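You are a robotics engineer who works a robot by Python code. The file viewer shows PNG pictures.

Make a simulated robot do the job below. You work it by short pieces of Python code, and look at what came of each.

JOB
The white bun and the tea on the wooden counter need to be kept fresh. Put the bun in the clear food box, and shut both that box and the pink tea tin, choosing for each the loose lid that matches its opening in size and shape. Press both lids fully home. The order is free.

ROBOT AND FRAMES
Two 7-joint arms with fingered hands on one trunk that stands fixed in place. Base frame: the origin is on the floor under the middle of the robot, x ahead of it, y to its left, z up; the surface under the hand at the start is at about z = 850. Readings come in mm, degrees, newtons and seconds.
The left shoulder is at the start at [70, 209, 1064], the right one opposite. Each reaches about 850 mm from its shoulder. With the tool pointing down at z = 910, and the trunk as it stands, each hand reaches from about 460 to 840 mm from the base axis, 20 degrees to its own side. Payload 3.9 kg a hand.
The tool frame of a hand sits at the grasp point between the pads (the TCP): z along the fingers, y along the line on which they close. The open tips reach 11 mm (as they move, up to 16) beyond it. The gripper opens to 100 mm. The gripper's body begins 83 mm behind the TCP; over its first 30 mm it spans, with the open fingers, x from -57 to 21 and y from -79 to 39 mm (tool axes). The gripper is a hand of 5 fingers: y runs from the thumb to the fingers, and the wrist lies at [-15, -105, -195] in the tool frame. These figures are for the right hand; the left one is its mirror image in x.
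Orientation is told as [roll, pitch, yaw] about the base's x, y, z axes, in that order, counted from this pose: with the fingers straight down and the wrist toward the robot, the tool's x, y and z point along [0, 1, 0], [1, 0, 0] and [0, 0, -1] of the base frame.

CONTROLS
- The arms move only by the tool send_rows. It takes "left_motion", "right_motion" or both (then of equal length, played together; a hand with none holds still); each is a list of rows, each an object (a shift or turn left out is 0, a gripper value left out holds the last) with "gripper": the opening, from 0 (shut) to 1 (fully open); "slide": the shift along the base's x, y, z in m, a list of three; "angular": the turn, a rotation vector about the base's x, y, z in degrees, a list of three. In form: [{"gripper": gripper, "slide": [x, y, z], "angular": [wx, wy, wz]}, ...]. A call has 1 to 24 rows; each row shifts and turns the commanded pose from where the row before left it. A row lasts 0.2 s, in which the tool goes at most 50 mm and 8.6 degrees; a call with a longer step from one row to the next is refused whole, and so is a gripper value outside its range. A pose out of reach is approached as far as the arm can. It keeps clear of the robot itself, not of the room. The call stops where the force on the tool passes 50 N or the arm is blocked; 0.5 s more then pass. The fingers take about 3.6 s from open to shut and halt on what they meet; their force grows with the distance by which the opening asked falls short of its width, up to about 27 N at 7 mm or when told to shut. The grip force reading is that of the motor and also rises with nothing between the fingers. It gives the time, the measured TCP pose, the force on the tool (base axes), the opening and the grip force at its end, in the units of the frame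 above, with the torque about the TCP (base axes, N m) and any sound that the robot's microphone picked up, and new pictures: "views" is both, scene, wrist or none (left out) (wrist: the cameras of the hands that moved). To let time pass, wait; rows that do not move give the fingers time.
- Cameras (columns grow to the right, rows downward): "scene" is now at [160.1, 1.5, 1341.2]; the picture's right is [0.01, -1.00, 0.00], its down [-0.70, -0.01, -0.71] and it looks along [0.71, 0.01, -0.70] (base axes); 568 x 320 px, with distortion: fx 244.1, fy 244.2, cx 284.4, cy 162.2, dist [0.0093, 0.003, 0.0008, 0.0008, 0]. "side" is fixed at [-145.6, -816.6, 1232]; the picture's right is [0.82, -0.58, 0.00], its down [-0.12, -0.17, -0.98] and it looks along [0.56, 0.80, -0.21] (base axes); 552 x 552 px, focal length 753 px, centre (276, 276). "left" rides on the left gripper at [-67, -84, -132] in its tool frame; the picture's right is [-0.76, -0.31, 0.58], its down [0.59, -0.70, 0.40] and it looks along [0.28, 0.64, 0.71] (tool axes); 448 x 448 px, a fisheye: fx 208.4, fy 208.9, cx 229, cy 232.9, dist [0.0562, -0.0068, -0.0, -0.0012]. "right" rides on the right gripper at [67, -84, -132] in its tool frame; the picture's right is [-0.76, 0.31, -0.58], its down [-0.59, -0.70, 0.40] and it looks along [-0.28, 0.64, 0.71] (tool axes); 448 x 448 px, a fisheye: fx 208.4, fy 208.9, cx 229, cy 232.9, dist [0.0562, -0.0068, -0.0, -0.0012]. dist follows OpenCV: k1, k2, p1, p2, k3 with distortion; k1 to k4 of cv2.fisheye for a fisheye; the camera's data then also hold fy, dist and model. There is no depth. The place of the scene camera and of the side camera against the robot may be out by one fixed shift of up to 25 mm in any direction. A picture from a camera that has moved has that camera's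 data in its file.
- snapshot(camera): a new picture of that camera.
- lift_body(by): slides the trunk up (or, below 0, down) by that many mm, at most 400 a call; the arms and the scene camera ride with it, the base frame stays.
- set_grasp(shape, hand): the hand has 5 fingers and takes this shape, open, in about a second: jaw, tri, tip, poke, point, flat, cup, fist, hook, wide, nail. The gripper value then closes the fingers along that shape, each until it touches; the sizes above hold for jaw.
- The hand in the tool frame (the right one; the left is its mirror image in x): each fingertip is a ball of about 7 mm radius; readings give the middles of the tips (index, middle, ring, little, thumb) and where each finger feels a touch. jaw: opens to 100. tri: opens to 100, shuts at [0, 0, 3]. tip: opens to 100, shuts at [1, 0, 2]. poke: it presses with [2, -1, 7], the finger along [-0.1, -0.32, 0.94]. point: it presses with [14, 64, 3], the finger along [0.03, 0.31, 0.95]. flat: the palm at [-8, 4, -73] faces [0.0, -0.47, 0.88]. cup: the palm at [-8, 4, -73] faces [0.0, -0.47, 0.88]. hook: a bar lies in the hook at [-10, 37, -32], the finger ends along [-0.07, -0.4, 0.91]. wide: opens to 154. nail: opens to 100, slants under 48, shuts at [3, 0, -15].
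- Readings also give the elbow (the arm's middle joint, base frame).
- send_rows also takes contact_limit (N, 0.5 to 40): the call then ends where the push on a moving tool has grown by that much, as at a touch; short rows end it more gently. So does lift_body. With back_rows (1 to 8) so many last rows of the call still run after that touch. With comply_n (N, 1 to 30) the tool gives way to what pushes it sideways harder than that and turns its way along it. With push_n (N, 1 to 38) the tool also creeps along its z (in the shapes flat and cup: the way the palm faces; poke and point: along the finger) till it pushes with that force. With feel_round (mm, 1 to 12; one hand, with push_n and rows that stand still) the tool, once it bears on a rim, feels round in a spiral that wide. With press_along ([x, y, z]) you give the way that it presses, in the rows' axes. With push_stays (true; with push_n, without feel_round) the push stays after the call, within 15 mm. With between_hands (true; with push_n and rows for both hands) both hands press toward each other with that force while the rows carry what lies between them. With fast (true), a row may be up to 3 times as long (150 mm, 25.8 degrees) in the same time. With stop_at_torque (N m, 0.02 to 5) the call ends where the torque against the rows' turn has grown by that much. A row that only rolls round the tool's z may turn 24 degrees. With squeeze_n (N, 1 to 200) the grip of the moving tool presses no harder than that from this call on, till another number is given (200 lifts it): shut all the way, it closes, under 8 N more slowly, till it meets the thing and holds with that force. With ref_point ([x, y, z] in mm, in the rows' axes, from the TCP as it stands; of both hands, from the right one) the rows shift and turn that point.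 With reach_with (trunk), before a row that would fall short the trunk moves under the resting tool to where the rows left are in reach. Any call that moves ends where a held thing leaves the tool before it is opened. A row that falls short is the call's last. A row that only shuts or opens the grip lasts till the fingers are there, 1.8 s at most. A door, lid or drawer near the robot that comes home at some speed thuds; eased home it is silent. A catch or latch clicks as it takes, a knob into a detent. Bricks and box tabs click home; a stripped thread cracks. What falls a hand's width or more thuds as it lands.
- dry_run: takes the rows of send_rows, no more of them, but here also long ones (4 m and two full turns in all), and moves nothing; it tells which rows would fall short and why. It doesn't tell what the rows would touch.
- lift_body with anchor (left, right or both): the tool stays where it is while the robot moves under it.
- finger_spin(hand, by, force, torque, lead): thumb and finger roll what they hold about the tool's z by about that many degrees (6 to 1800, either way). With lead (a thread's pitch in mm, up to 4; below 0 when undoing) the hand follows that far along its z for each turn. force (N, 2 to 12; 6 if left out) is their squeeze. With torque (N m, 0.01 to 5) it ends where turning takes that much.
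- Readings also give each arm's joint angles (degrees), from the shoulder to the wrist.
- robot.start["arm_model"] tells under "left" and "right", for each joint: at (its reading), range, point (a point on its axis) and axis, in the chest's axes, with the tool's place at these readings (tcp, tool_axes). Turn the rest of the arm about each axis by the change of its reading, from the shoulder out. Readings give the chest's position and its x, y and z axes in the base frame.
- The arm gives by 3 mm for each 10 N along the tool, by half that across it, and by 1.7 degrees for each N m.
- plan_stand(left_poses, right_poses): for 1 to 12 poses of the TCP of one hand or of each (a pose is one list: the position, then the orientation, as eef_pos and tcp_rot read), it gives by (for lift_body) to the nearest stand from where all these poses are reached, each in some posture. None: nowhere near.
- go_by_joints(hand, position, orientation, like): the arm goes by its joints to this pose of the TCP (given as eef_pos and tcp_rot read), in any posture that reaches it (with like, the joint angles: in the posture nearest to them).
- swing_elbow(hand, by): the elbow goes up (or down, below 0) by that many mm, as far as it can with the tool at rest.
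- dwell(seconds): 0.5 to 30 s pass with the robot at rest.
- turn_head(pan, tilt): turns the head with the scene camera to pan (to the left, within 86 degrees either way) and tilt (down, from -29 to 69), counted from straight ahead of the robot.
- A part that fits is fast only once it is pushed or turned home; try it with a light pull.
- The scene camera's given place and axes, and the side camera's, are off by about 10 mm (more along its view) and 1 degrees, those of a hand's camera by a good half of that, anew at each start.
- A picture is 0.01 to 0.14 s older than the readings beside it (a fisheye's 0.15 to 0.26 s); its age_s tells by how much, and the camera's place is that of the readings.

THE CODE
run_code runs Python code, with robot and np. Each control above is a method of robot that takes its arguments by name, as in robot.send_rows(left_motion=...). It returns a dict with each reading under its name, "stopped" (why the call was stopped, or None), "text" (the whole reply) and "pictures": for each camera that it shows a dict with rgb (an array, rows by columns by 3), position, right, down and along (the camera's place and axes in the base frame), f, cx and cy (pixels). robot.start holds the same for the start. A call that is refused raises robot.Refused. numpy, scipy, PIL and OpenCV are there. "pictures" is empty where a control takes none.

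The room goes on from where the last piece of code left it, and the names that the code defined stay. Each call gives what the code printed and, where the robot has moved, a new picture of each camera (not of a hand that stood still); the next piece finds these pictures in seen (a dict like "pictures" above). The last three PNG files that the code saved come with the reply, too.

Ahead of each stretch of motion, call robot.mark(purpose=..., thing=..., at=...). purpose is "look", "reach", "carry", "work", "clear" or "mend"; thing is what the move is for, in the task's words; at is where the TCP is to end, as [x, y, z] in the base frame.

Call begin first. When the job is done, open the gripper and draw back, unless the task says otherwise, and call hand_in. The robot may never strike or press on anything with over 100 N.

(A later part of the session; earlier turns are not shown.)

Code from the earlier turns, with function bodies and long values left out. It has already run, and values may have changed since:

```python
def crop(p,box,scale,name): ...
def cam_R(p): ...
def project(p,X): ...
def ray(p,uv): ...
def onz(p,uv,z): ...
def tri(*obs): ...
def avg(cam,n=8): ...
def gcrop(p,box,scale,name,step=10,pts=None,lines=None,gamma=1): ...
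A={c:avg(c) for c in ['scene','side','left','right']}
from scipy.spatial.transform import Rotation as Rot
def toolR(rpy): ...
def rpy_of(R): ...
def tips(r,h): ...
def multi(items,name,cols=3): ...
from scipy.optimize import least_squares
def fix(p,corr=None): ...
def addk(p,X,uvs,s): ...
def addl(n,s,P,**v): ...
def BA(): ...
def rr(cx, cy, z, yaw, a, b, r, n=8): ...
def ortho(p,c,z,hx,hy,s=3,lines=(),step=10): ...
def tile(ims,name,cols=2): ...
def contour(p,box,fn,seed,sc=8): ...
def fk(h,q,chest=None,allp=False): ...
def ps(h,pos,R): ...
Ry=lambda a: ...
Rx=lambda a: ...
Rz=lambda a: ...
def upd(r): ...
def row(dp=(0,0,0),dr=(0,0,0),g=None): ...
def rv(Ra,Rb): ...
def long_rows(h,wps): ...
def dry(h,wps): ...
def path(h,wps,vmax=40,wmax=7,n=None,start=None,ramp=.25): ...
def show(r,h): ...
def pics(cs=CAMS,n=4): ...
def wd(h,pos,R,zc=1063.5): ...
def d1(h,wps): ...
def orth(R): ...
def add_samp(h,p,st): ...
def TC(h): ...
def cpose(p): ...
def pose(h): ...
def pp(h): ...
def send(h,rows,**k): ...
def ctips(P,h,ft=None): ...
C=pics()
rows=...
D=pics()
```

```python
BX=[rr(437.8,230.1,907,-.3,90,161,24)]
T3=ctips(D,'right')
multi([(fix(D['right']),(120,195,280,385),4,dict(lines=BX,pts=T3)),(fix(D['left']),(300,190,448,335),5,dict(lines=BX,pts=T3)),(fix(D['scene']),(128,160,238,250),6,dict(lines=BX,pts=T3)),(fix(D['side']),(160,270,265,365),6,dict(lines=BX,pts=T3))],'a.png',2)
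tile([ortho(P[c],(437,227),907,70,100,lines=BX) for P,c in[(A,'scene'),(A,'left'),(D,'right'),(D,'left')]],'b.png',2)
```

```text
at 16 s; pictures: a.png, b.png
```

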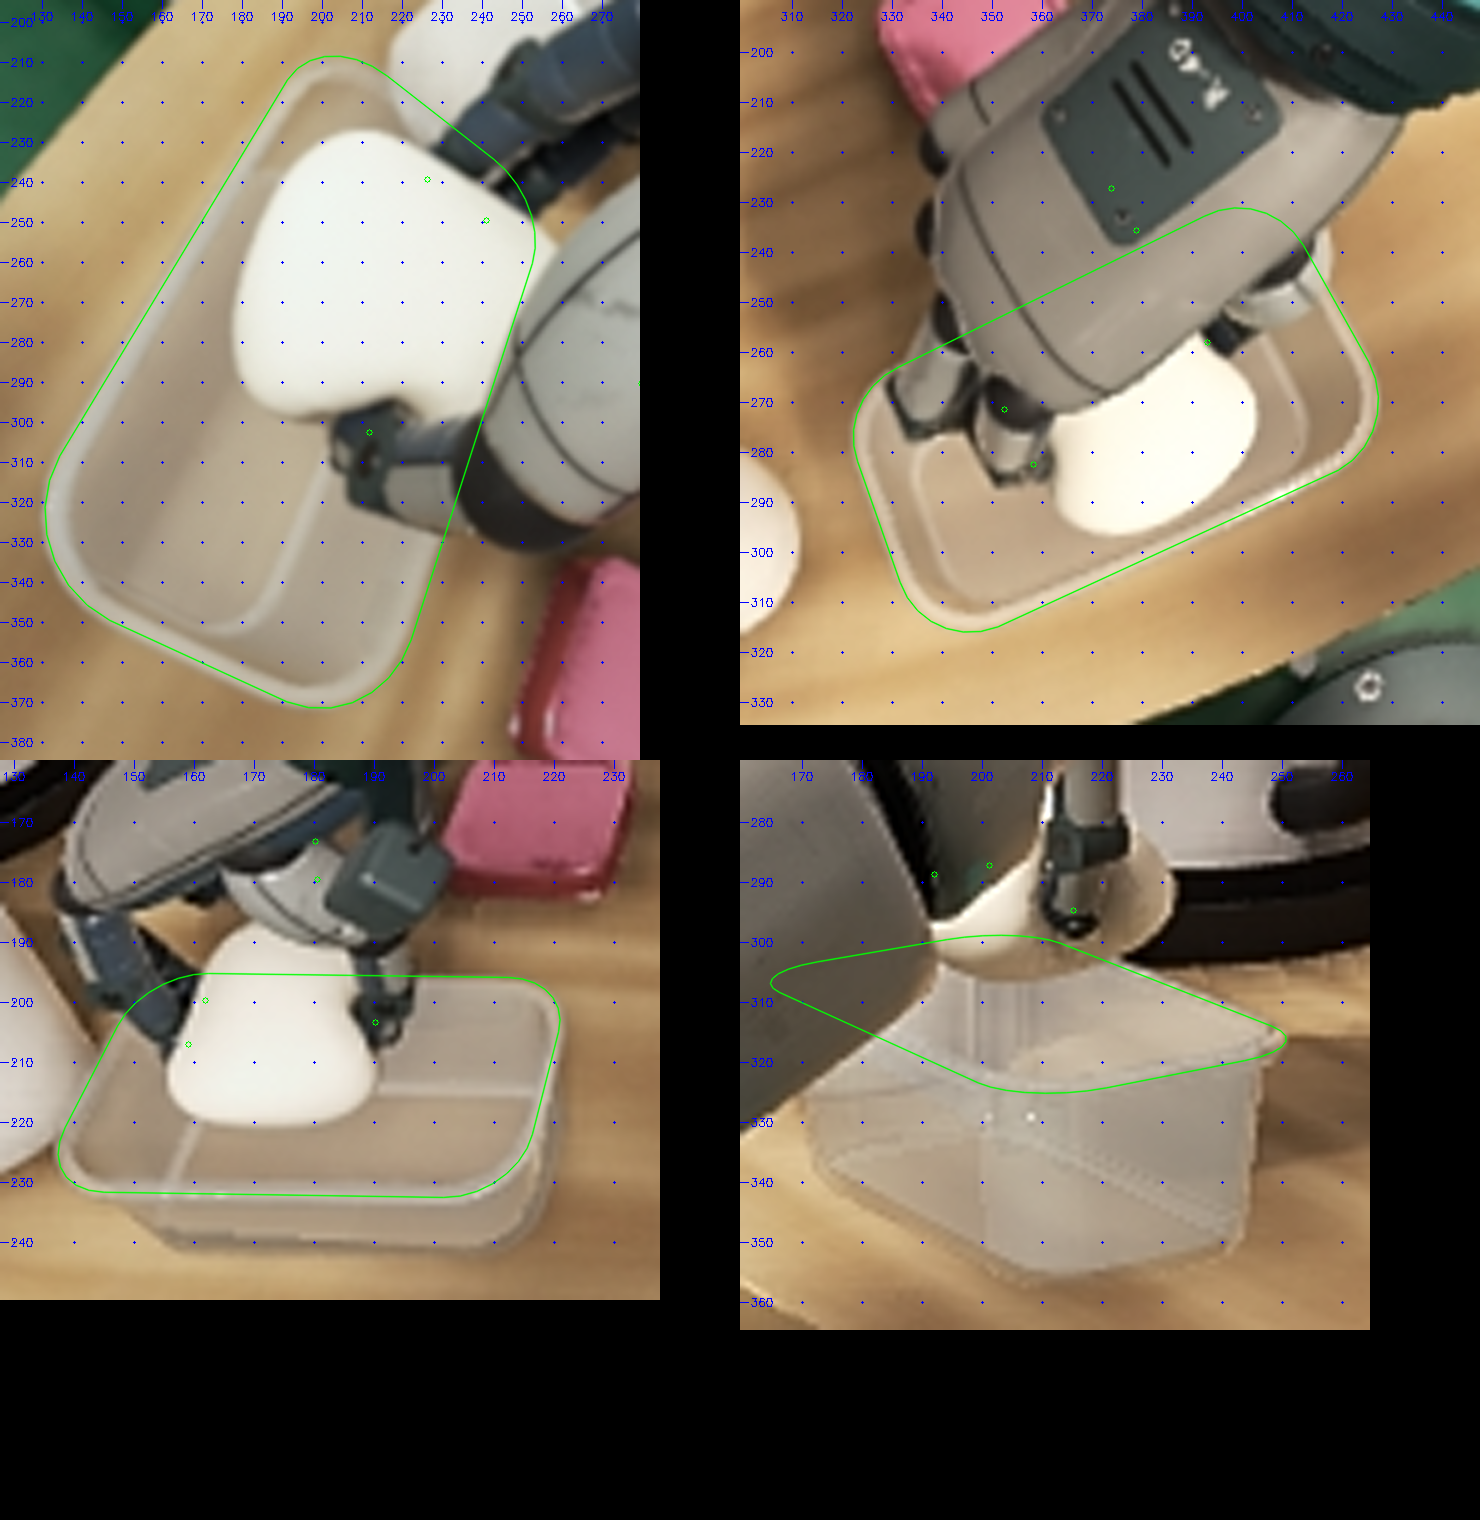

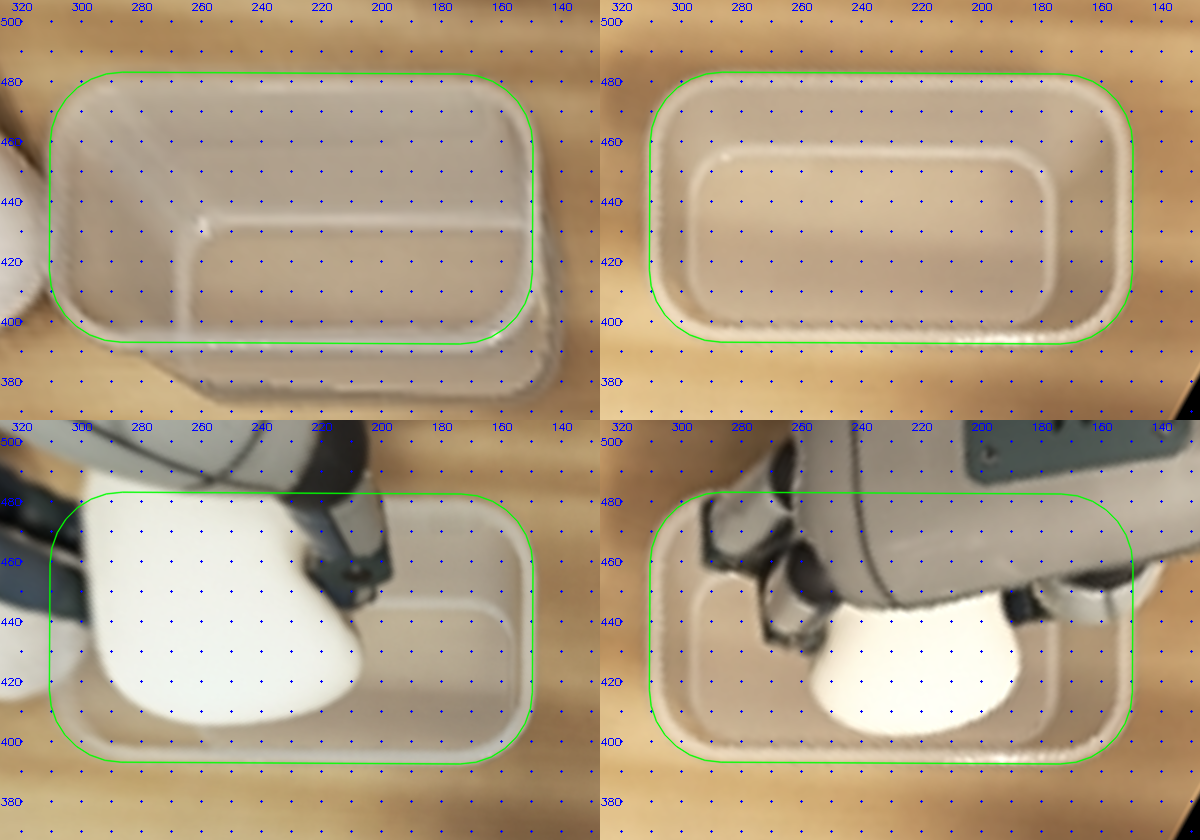

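```python
robot.mark(purpose='carry',thing='white bun',at=[437,230,876])
rows=path('right',[((436.8,230.3,876),toolR([0,0,90]))],vmax=12)
r=send('right',rows+[row(),row()],contact_limit=5)
E=pics()
multi([(fix(E['right']),(110,175,290,385),3,dict(lines=BX)),(fix(E['left']),(300,190,448,335),4,dict(lines=BX)),(fix(E['scene']),(128,160,238,250),6,dict(lines=BX)),(fix(E['side']),(160,270,265,365),6,dict(lines=BX))],'e.png',2)
```

```text
t 19.3 stopped None
   right_eef_pos: [435.6, 228.3, 878.5]
   right_tcp_rot: [-0.2, 0.2, 90.3]
   right_contact_force: [0.1, -0.1, 0.5]
   right_mean force: [-0.15, -0.08, 1.0]
   right_ft_torque: [-0.04, -0.01, -0.01]
   right_grip_width: 45.1
   right_grip_force: 0.4
   right_shape: tri
   right_fingertips: [[9.4, 29.1, 3.5], [-8.6, 30.3, 3.7], [-22.8, -17.6, -43.3], [-33.0, -15.9, -50.4], [-0.3, -30.4, 3.3]]
   right_joint angles: [111.9, 0.4, 68.4, 83.6, -38.4, -44.1, -12.6]
   right_elbow: [338.9, -180.9, 1162.4]
   right joints allow a turn about the tool's z of: [30.0, -60.0]
   chest position: [-0.7, 0.4, 1063.1]
  CAMPOSE right [436.7 230.  875.9] [-0.13  0.21 90.25]
at 19 s; pictures: scene, right, side, e.png
```

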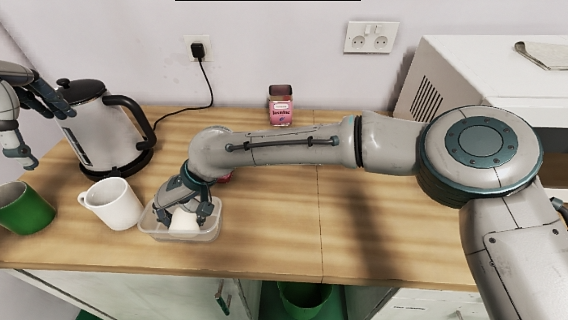

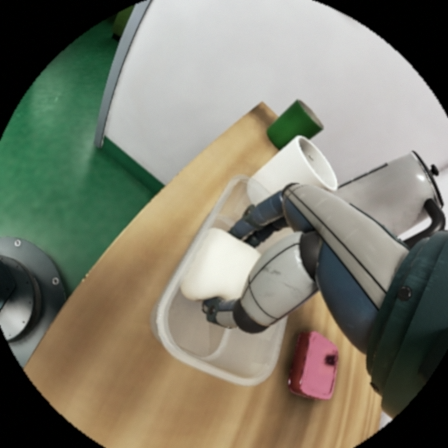

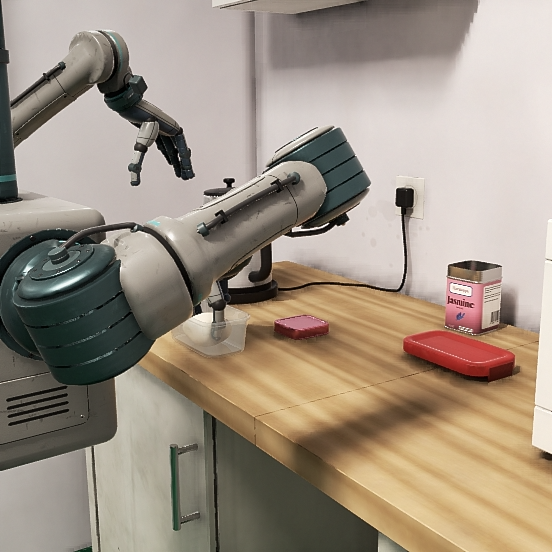

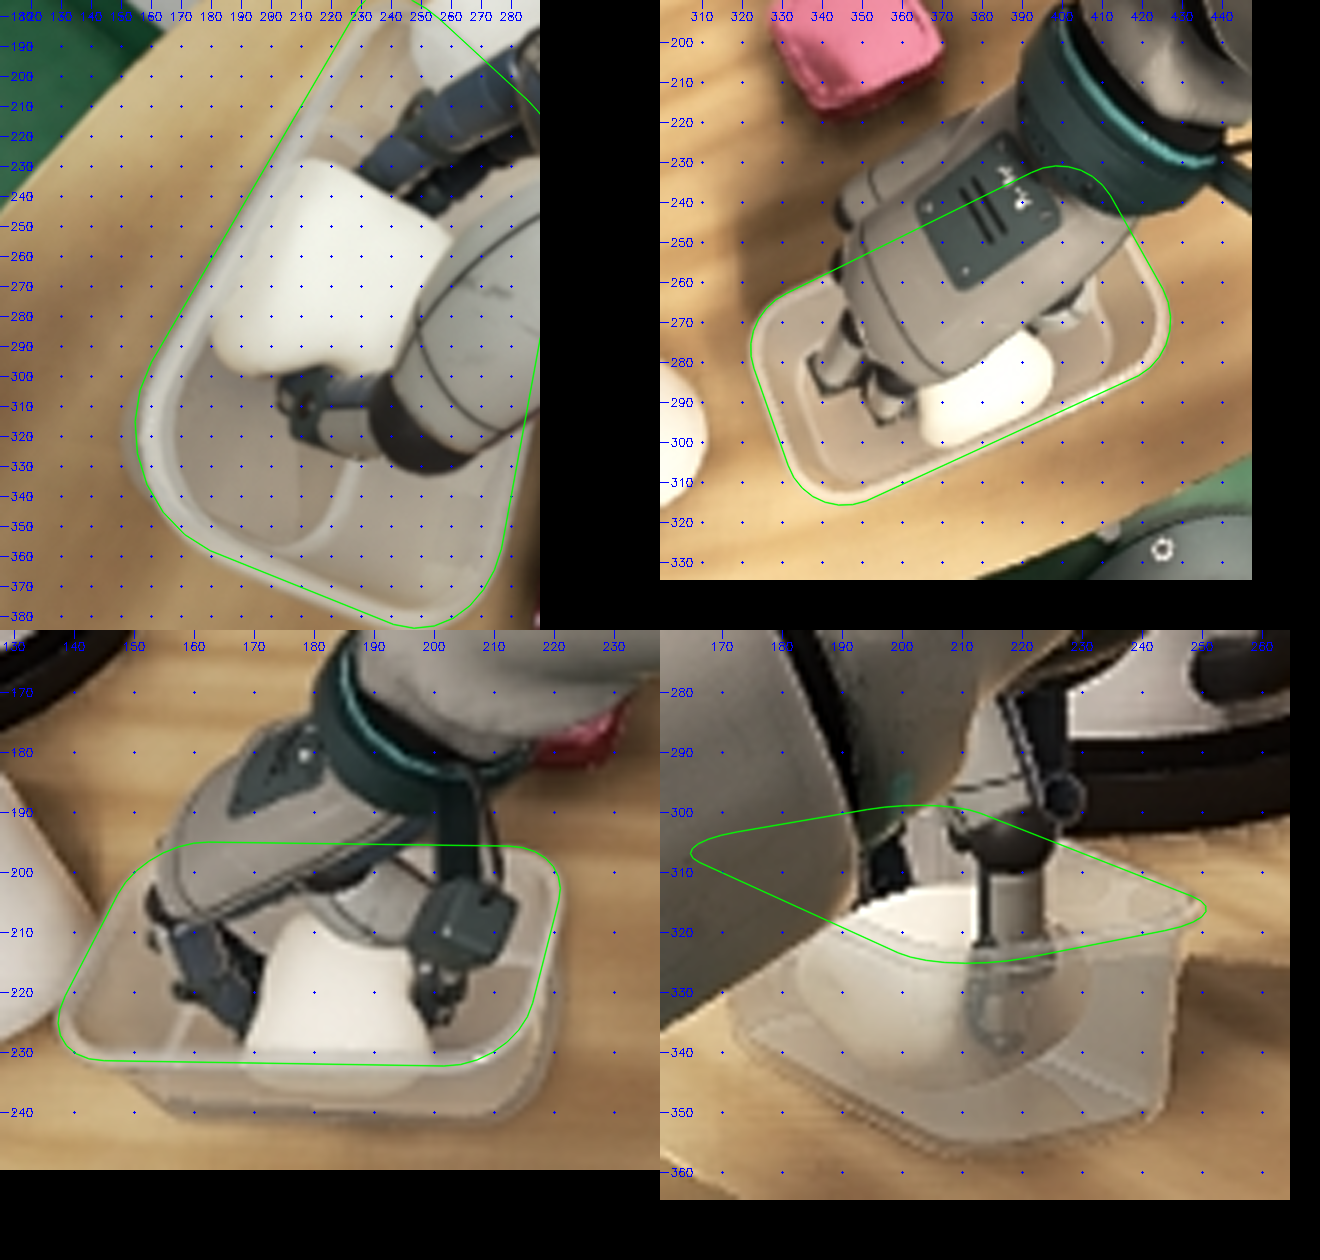

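```python
robot.mark(purpose='clear',thing='white bun',at=[437,230,945])
r=send('right',[row(g=.92)])
rows=path('right',[((437,230,945),toolR([0,0,90]))],vmax=25)
r=send('right',rows)
F=pics()
RL=[rr(696,-76,874,-1.5,100,168,27)]
tile([ortho(P[c],(696,-76),873,70,100,lines=RL) for P,c in[(A,'scene'),(A,'right'),(A,'side'),(A,'left')]],'f.png',2)
```

```text
t 20.1 stopped None
   right_eef_pos: [435.7, 228.3, 878.1]
   right_tcp_rot: [-0.1, 0.3, 90.3]
   right_contact_force: [0.4, 0.0, -0.2]
   right_mean force: [-0.15, -0.36, 0.64]
   right_ft_torque: [0.01, -0.01, 0.0]
   right_grip_width: 90.4
   right_grip_force: 0.0
   right_shape: tri
   right_fingertips: [[9.2, 51.0, 1.0], [-8.2, 52.3, 3.5], [-24.4, -16.9, -41.0], [-33.3, -15.4, -49.4], [-0.2, -52.3, 3.3]]
   right_joint angles: [111.9, 0.4, 68.4, 83.6, -38.5, -44.1, -12.6]
   right_elbow: [341.1, -183.4, 1161.5]
   right joints allow a turn about the tool's z of: [30.0, -60.0]
   chest position: [-0.6, 0.4, 1063.0]
  CAMPOSE right [436.8 229.8 875.5] [-0.12  0.24 90.26]
t 21.3 stopped None
   right_eef_pos: [436.7, 228.5, 948.4]
   right_tcp_rot: [-0.2, 0.2, 90.3]
   right_contact_force: [0.3, -0.7, -0.5]
   right_ft_torque: [0.03, 0.02, 0.01]
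   right_grip_width: 90.9
   right_grip_force: 0.0
   right_shape: tri
   right_fingertips: [[9.0, 52.3, 1.6], [-8.8, 53.4, 3.5], [-24.4, -16.9, -41.0], [-33.3, -15.4, -49.4], [-0.2, -53.5, 2.4]]
   right_joint angles: [117.9, 1.4, 72.6, 81.6, -31.2, -52.3, -10.5]
   right_elbow: [329.2, -186.6, 1192.2]
   right joints allow a turn about the tool's z of: [40.0, -60.0]
   chest position: [-0.6, 0.4, 1063.0]
  CAMPOSE right [436.8 229.2 946.8] [-8.000e-02  2.100e-01  9.023e+01]
at 21 s; pictures: scene, right, side, f.png
```

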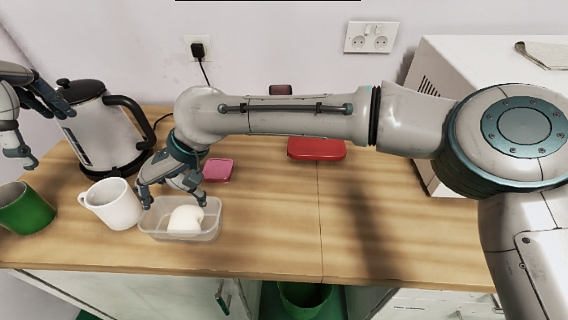

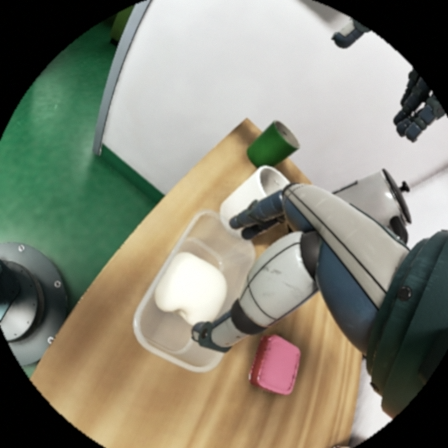

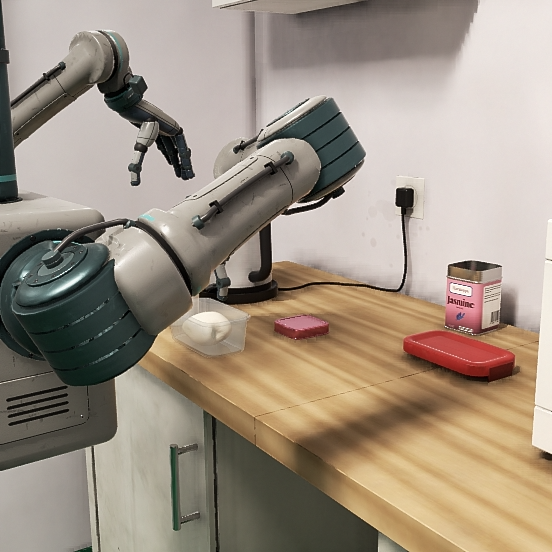

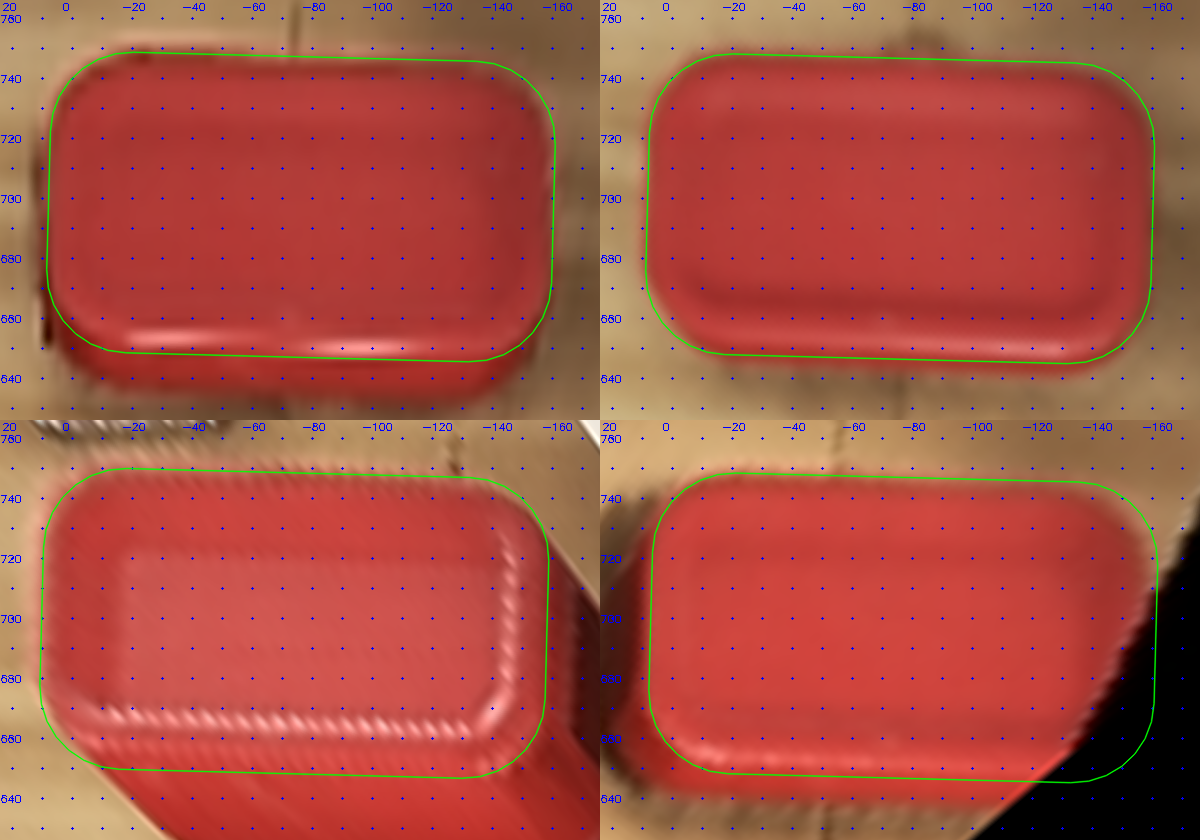

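```python
robot.mark(purpose='reach',thing='red lid of the food box',at=[696,-71.5,866])
rows=path('right',[((570,70,958),toolR([0,0,42])),((696,-71.5,925),toolR([0,0,-1.7]))],vmax=45,wmax=8)
rows[0]['gripper']=1.0
print(len(rows)); print(robot.dry_run(right_motion=rows)['text'])
r=send('right',rows)
r=upd(robot.set_grasp(shape='wide',hand='right')); show(r,'right')
G=pics()
RL=[rr(696,-75.5,874,-1.7,99,168,27),rr(696,-75.5,857,-1.7,99,168,27)]
multi([(fix(G['right']),(110,175,340,385),3,dict(lines=RL,step=0)),(fix(G['left']),(300,190,448,335),4,dict(lines=BX,step=0)),(fix(G['scene']),(128,160,238,250),6,dict(lines=BX,step=0)),(fix(G['side']),(160,270,265,365),6,dict(lines=BX,step=0))],'g.png',2)
```

```text
16
every row is in reach
right fingertips at the last pose, as now bent (base frame): [[748.0, -64.0, 925.0], [749.0, -81.0, 922.0], [678.0, -95.0, 966.0], [679.0, -104.0, 974.0], [642.0, -70.0, 922.0]]
t 24.9 stopped None
   right_eef_pos: [695.7, -71.6, 925.7]
   right_tcp_rot: [0.2, -0.4, -1.9]
   right_contact_force: [0.2, 0.6, 0.6]
   right_ft_torque: [0.0, 0.0, 0.01]
   right_grip_width: 98.8
   right_grip_force: 0.0
   right_shape: tri
   right_fingertips: [[8.7, 55.6, -0.1], [-8.3, 57.1, 3.6], [-24.4, -16.9, -41.0], [-33.3, -15.4, -49.4], [0.6, -57.6, 2.3]]
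   right_joint angles: [133.8, 0.9, 22.3, 73.6, -37.4, -37.8, 55.3]
   right_elbow: [295.5, -200.9, 1242.2]
   right joints allow a turn about the tool's z of: [70.0, -80.0]
   chest position: [-0.7, 0.4, 1063.5]
  CAMPOSE right [695.7 -71.  925.4] [ 0.14 -0.28 -1.8 ]
t 25.8 stopped None
   right_eef_pos: [695.8, -71.3, 925.5]
   right_tcp_rot: [0.1, -0.4, -1.7]
   right_contact_force: [0.5, 0.1, 0.0]
   right_ft_torque: [0.0, 0.02, 0.01]
   right_grip_width: 152.1
   right_grip_force: 0.1
   right_shape: wide
   right_fingertips: [[5.0, 81.5, -19.0], [-10.6, 82.4, -13.8], [-28.0, 80.1, -16.9], [-48.5, 68.3, -32.0], [-0.6, -85.3, -13.5]]
   right_joint angles: [133.8, 0.8, 22.3, 73.6, -37.5, -37.7, 55.3]
   right_elbow: [295.5, -200.9, 1242.2]
   chest position: [-0.6, 0.4, 1063.5]
at 26 s; pictures: scene, right, side, g.png
```

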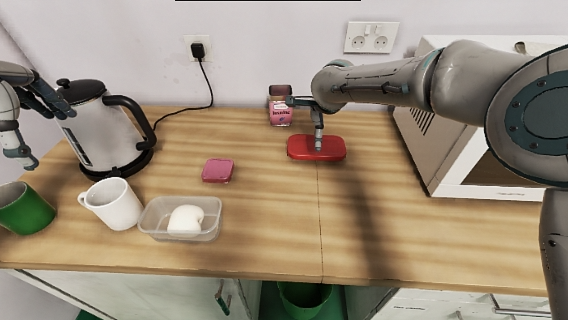

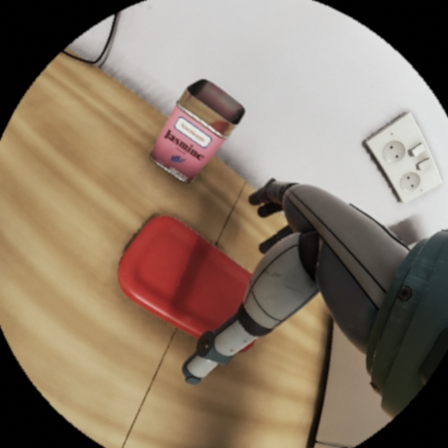

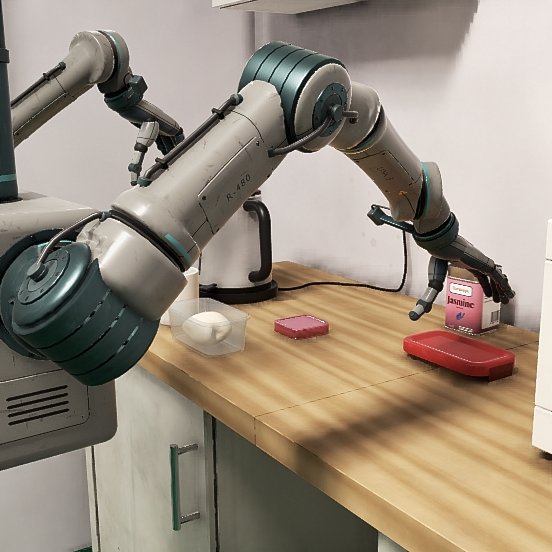

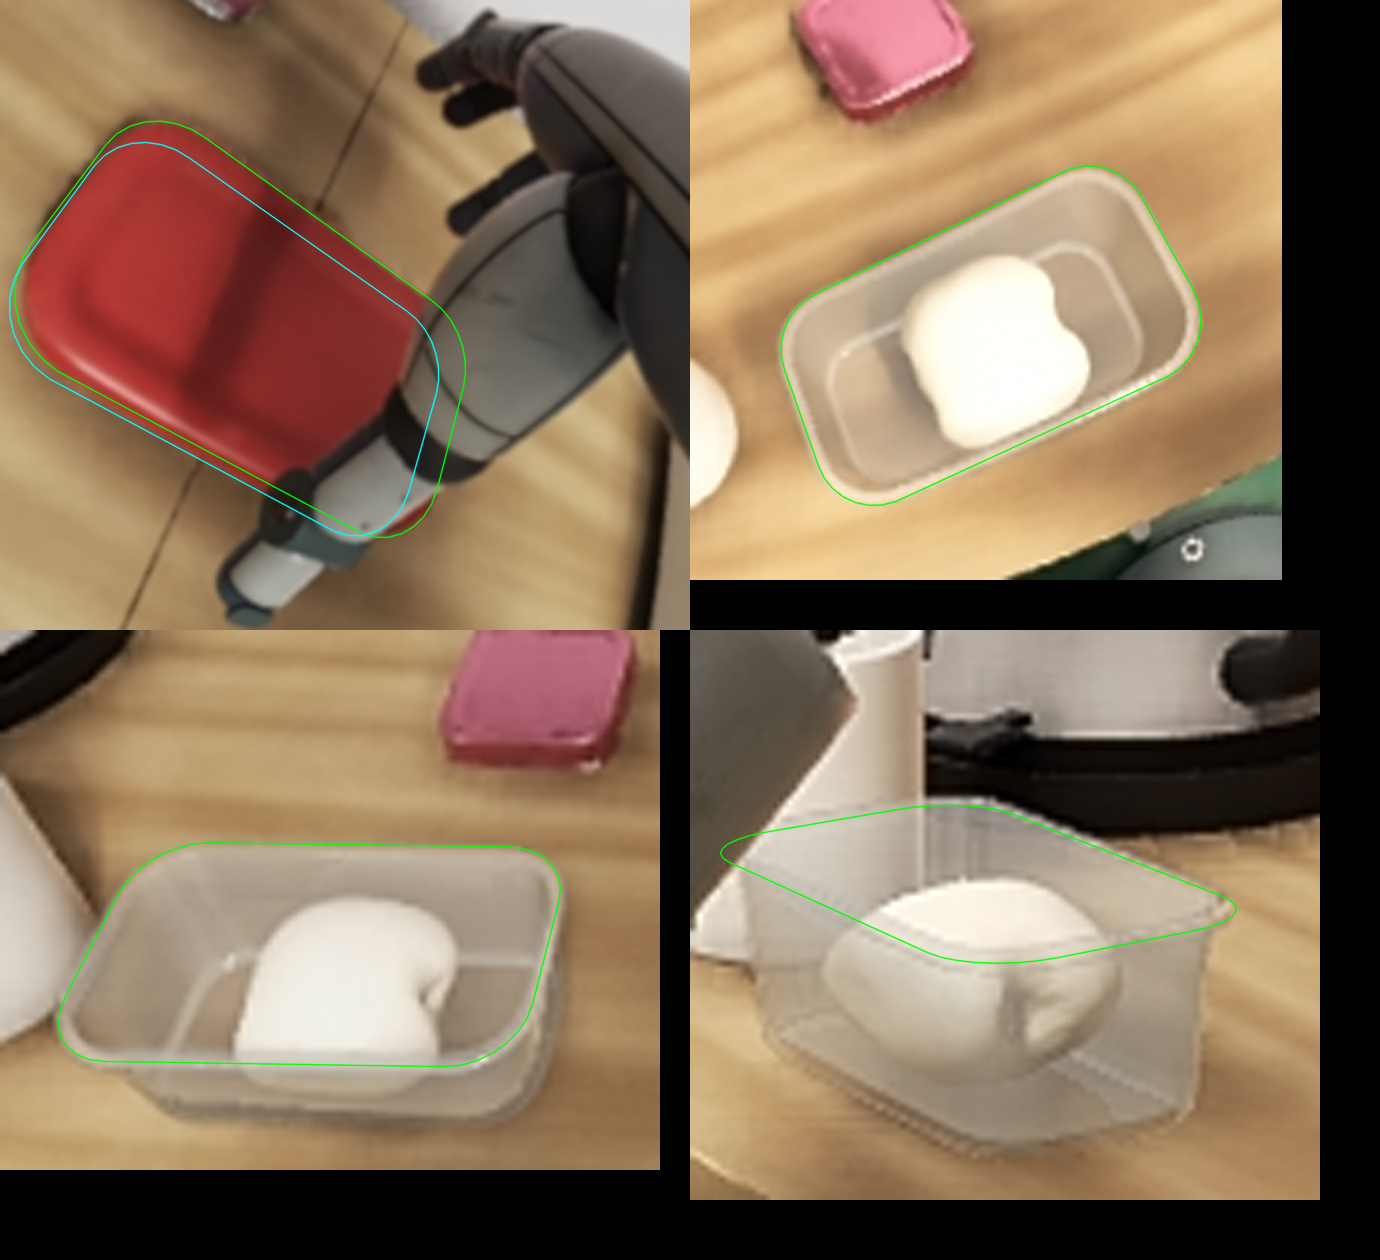

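```python
rows=path('right',[((696,-71.5,868),toolR([0,0,-1.7]))],vmax=14)
for i,x in enumerate(rows): x['gripper']=1-.26*min(1,(i+1)/(len(rows)-1))
r=send('right',rows,squeeze_n=200)
H=pics()
multi([(fix(H['right']),(90,135,340,385),3,dict(lines=RL,step=0)),(fix(H['side']),(390,290,530,400),6,dict(lines=RL,step=0,pts=ctips(H,'right')))],'h.png',2)
```

```text
t 27.5 stopped None
   right_eef_pos: [694.9, -71.4, 866.6]
   right_tcp_rot: [0.1, 0.2, -1.8]
   right_contact_force: [-0.3, 1.3, -0.3]
   right_ft_torque: [0.01, -0.01, -0.01]
   right_grip_width: 117.2
   right_grip_force: 0.1
   right_shape: wide
   right_fingertips: [[5.3, 61.9, -4.6], [-10.7, 63.3, -0.9], [-26.5, 64.7, -3.8], [-44.2, 59.9, -25.2], [-0.4, -65.7, -0.9]]
   right_joint angles: [129.0, -2.4, 18.1, 74.2, -40.1, -30.1, 57.0]
   right_elbow: [311.2, -185.4, 1221.9]
   right joints allow a turn about the tool's z of: [40.0, -80.0]
   chest position: [-0.6, 0.4, 1063.5]
  CAMPOSE right [696.1 -70.5 865.1] [ 0.14  0.22 -1.77]
at 27 s; pictures: scene, right, side, h.png
```

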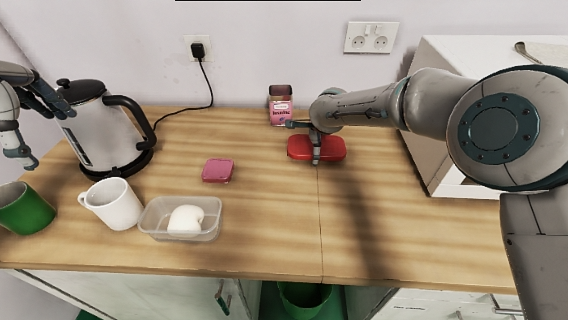

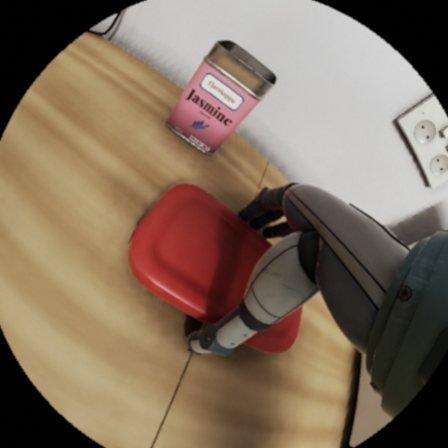

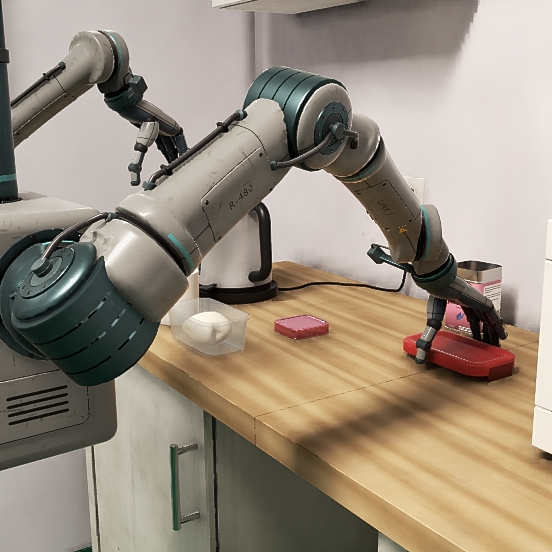

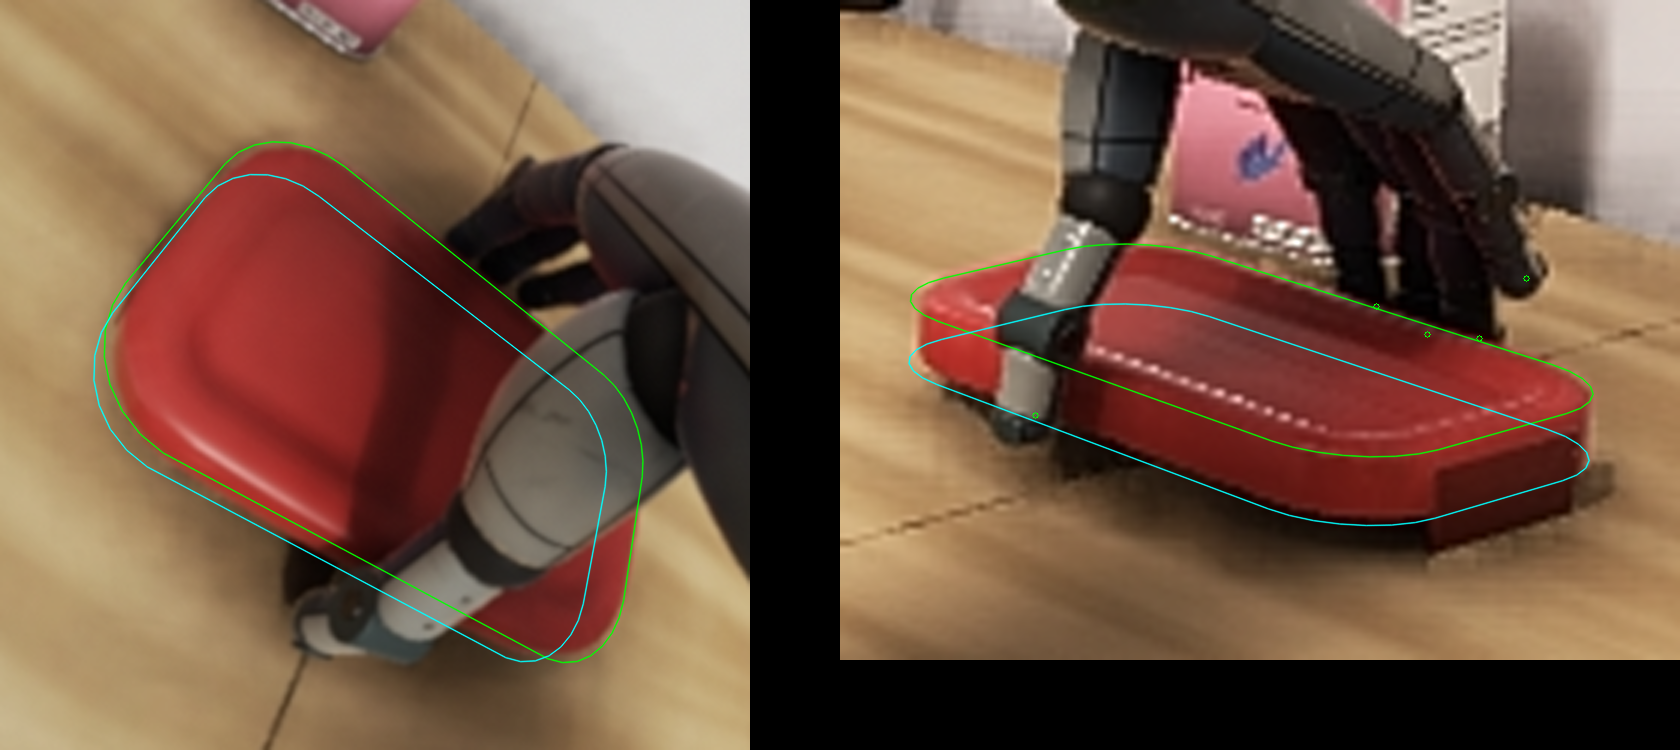

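```python
r=send('right',[row(g=0)],squeeze_n=15)
I=pics()
multi([(fix(I['right']),(90,135,340,385),3,dict(lines=RL,step=0)),(fix(I['side']),(390,290,530,400),6,dict(lines=RL,step=0,pts=ctips(I,'right')))],'i.png',2)
```

```text
t 29.8 stopped None
   right_eef_pos: [696.3, -72.1, 868.2]
   right_tcp_rot: [0.1, 0.2, -1.8]
   right_contact_force: [0.8, -0.5, 0.9]
   right_mean force: [-0.11, -0.08, 0.4]
   right_ft_torque: [-0.01, 0.07, -0.03]
   right_grip_width: 96.5
   right_grip_force: 15.0
   right_shape: wide
   right_fingertips: [[5.8, 53.4, -1.5], [-10.4, 49.6, 3.0], [-27.8, 50.3, 0.0], [-43.4, 47.8, -17.3], [1.9, -57.0, 2.6]]
   right_touch: [[7.2, 46.3, -9.4], [-10.6, 45.1, 3.1], [-27.6, 44.6, -4.5], -, [0.2, -52.0, 1.3]]
   right_joint angles: [129.1, -2.3, 18.2, 74.1, -40.0, -30.3, 56.9]
   right_elbow: [314.2, -191.8, 1223.8]
   right joints allow a turn about the tool's z of: [40.0, -80.0]
   chest position: [-0.7, 0.4, 1063.5]
  CAMPOSE right [696.5 -70.4 866.1] [ 0.22  0.21 -1.83]
at 30 s; pictures: scene, right, side, i.png
```

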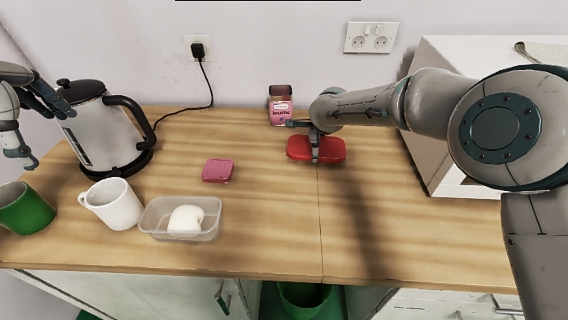

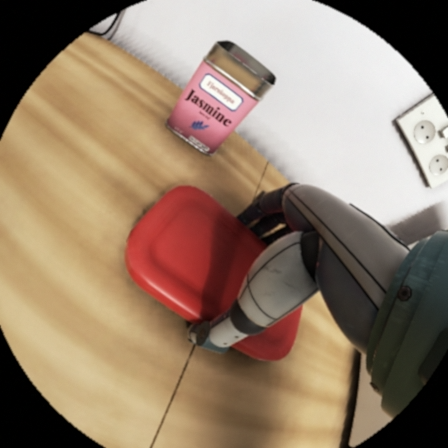

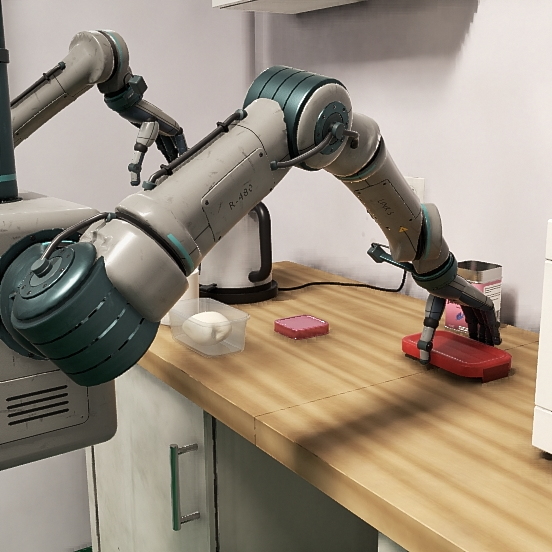

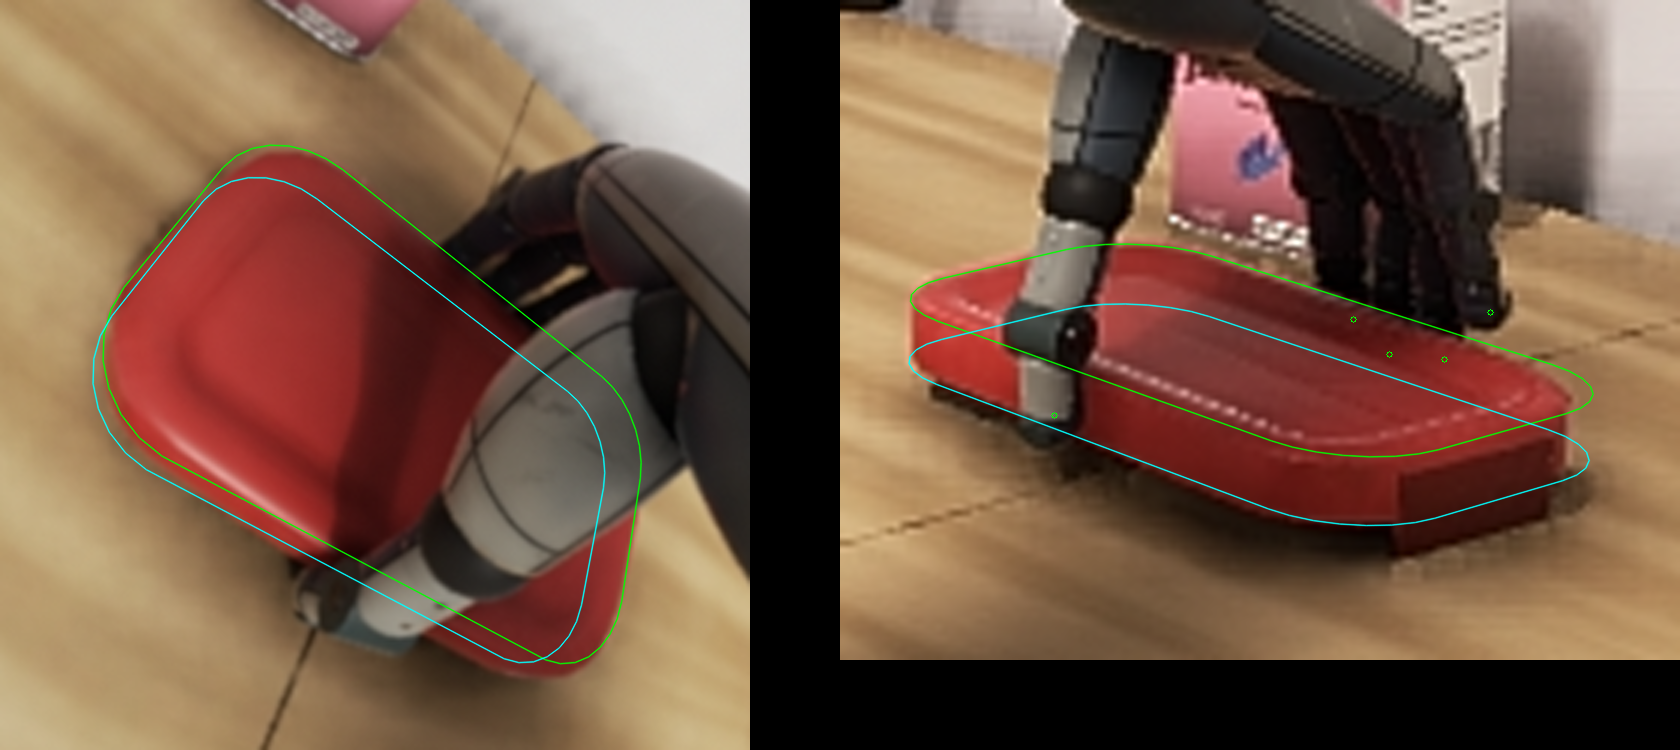

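```python
from scipy.ndimage import map_coordinates
from scipy.spatial import ConvexHull
def rrd(a,b,r,z,n=7,m=9):
    P=rr(0,0,z,0,a,b,r,n)[:-1]; out=[]
    for k in range(4):
        out+=list(P[k*n:(k+1)*n]); p,q=P[(k+1)*n-1],P[((k+1)*n)%(4*n)]
        out+=[p+(q-p)*t for t in np.arange(1,m+1)/(m+1)]
    return np.array(out)
def place(M,v): return M@Rot.from_euler('xyz',v[3:6],degrees=True).as_matrix().T+v[:3]
def red_model(a=96.5,b=167,r=27,hh=16.5,e=3):
    return np.vstack([rrd(a-2*e,b-2*e,r-e,0),rrd(a-.6*e,b-.6*e,r-.3*e,-.3*e),rrd(a,b,r,-e),rrd(a,b,r,-hh)])
def sil(q,X,n=120):
    # outline of a convex body, as pixel polygon
    d=X-q['position']; w=d.mean(0); w/=np.linalg.norm(w); u=np.cross(w,[0.1,0.2,1.]); u/=np.linalg.norm(u); v=np.cross(w,u)
    P=np.stack([d@u,d@v],1)/(d@w)[:,None]; Hh=P[ConvexHull(P).vertices]; Hh=np.vstack([Hh,Hh[:1]])
    s=np.r_[0,np.cumsum(np.linalg.norm(np.diff(Hh,axis=0),axis=1))]; t=np.linspace(0,s[-1],n,endpoint=False)
    Q=np.stack([np.interp(t,s,Hh[:,0]),np.interp(t,s,Hh[:,1])],1)
    W=q['position']+(w+Q[:,:1]*u+Q[:,1:]*v)*100
    uv=project(q,W); T=np.roll(uv,-1,0)-np.roll(uv,1,0); N=np.stack([T[:,1],-T[:,0]],1); N/=np.linalg.norm(N,axis=1)[:,None]
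    if ((uv-uv.mean(0))*N).sum()<0: N=-N
    return uv,N,np.vstack([W,W[:1]])
def edges(p,X,ok,w=4,n=120,excl=None):
    uv,N,_=sil(fix(p),X,n); im=p['rgb'].astype(float); t=np.arange(-w,w+.01,.25); out=[]
    for a,nn in zip(uv,N):
        if excl and excl(a): continue
        Q=a+t[:,None]*nn
        if Q.min()<0 or Q[:,0].max()>im.shape[1]-1 or Q[:,1].max()>im.shape[0]-1: continue
        c=np.stack([map_coordinates(im[...,k],[Q[:,1],Q[:,0]],order=1) for k in range(3)],1)
        ci,co=c[:3].mean(0),c[-3:].mean(0)
        if not ok(ci,co): continue
        f=(c-ci)@(co-ci)/((co-ci)@(co-ci)); gr=np.convolve(np.gradient(f),np.ones(5)/5,'same'); k=gr.argmax()
        if k<5 or k>len(t)-6: continue
        ww=np.clip(gr[k-5:k+6]-gr[k]*.3,0,None); out.append(a+nn*(t[k-5:k+6]@ww/ww.sum()))
    return np.array(out).reshape(-1,2)
def sdist(q,X,E_):
    uv,N,_=sil(q,X,240); d=E_[:,None]-uv[None]; k=(d**2).sum(2).argmin(1)
    return (d[np.arange(len(E_)),k]*N[k]).sum(1)
isred=lambda c:c[0]>70 and c[0]>1.8*c[1]
okred=lambda ci,co: isred(ci) and co[1]>70 and co[0]<1.6*co[1] and co[0]>co[2]*1.12
def fitpose(ps_,Mfn,v0,ok,free,prior=None,ws=(6,4,3.5),name=None,wt=None):
    v=np.array(v0,float); free=list(free)
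    for w in ws:
        Es=[edges(p,place(Mfn(v),v),ok,w) for p in ps_]; qs=[fix(p) for p in ps_]
        def res(x):
            u=v.copy(); u[free]=x; X=place(Mfn(u),u)
            o=[sdist(q,X,e)*(wt[i] if wt else 1) for i,(q,e) in enumerate(zip(qs,Es)) if len(e)]
            if prior is not None: o.append((u-np.array(v0))/np.array(prior))
            return np.concatenate(o)
        s=least_squares(res,v[free],loss='cauchy',f_scale=.6,diff_step=None,x_scale=1.0,jac=lambda x:np.stack([(res(x+d)-res(x-d))/.1 for d in np.eye(len(x))*.05],1)); v[free]=s.x
    X=place(Mfn(v),v)
    print(v.round(2).tolist(),[(p['cam'],len(e),round(float(np.median(sdist(q,X,e))),2),round(float(np.median(np.abs(sdist(q,X,e)))),2)) for p,q,e in zip(ps_,qs,Es) if len(e)])
    if name:
        it=[]
        for q,e in zip(qs,Es):
            uv,N,W=sil(q,X); lo=np.maximum(uv.min(0).astype(int)-14,0); hi=np.minimum(uv.max(0).astype(int)+14,[q['rgb'].shape[1],q['rgb'].shape[0]]); sc=max(1,int(560/(hi-lo).max()))
            it.append((q,(lo[0],lo[1],hi[0],hi[1]),sc,dict(step=0,lines=[W],pts=[q['position']+100*ray(q,a) for a in e] if len(e) else None)))
        multi(it,name,3)
    return v
Mr=lambda v:red_model(*v[6:10])
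v0=fitpose([A['scene'],A['side'],A['right'],A['left'],G['right'],H['right']],Mr,[696.5,-75.5,874,0,0,-1.7,96.5,167,27,16.5],okred,[0,1,2,5,6,7,8,9],name='a.png')
v1=v0.copy(); v1[0]-=4; v1[5]-=2
v1=fitpose([I['scene'],I['side'],I['right'],I['left']],Mr,v1,okred,[0,1,2,3,4,5],name='b.png')
```

```text
[697.79, -75.54, 874.83, 0.0, 0.0, -2.78, 97.77, 170.31, 32.62, 15.78] [('scene', 117, -0.0, 0.21), ('side', 66, 0.13, 0.24), ('right', 103, 0.14, 0.2), ('left', 75, -0.08, 0.23), ('right', 76, 0.14, 0.33), ('right', 63, -0.4, 0.48)]
[693.49, -74.67, 874.75, -0.5, -0.84, -6.44, 97.77, 170.31, 32.62, 15.78] [('scene', 72, 0.11, 0.21), ('side', 41, 0.21, 0.34), ('right', 62, -0.05, 0.22), ('left', 31, 0.31, 0.36)]
at 30 s; pictures: a.png, b.png
```

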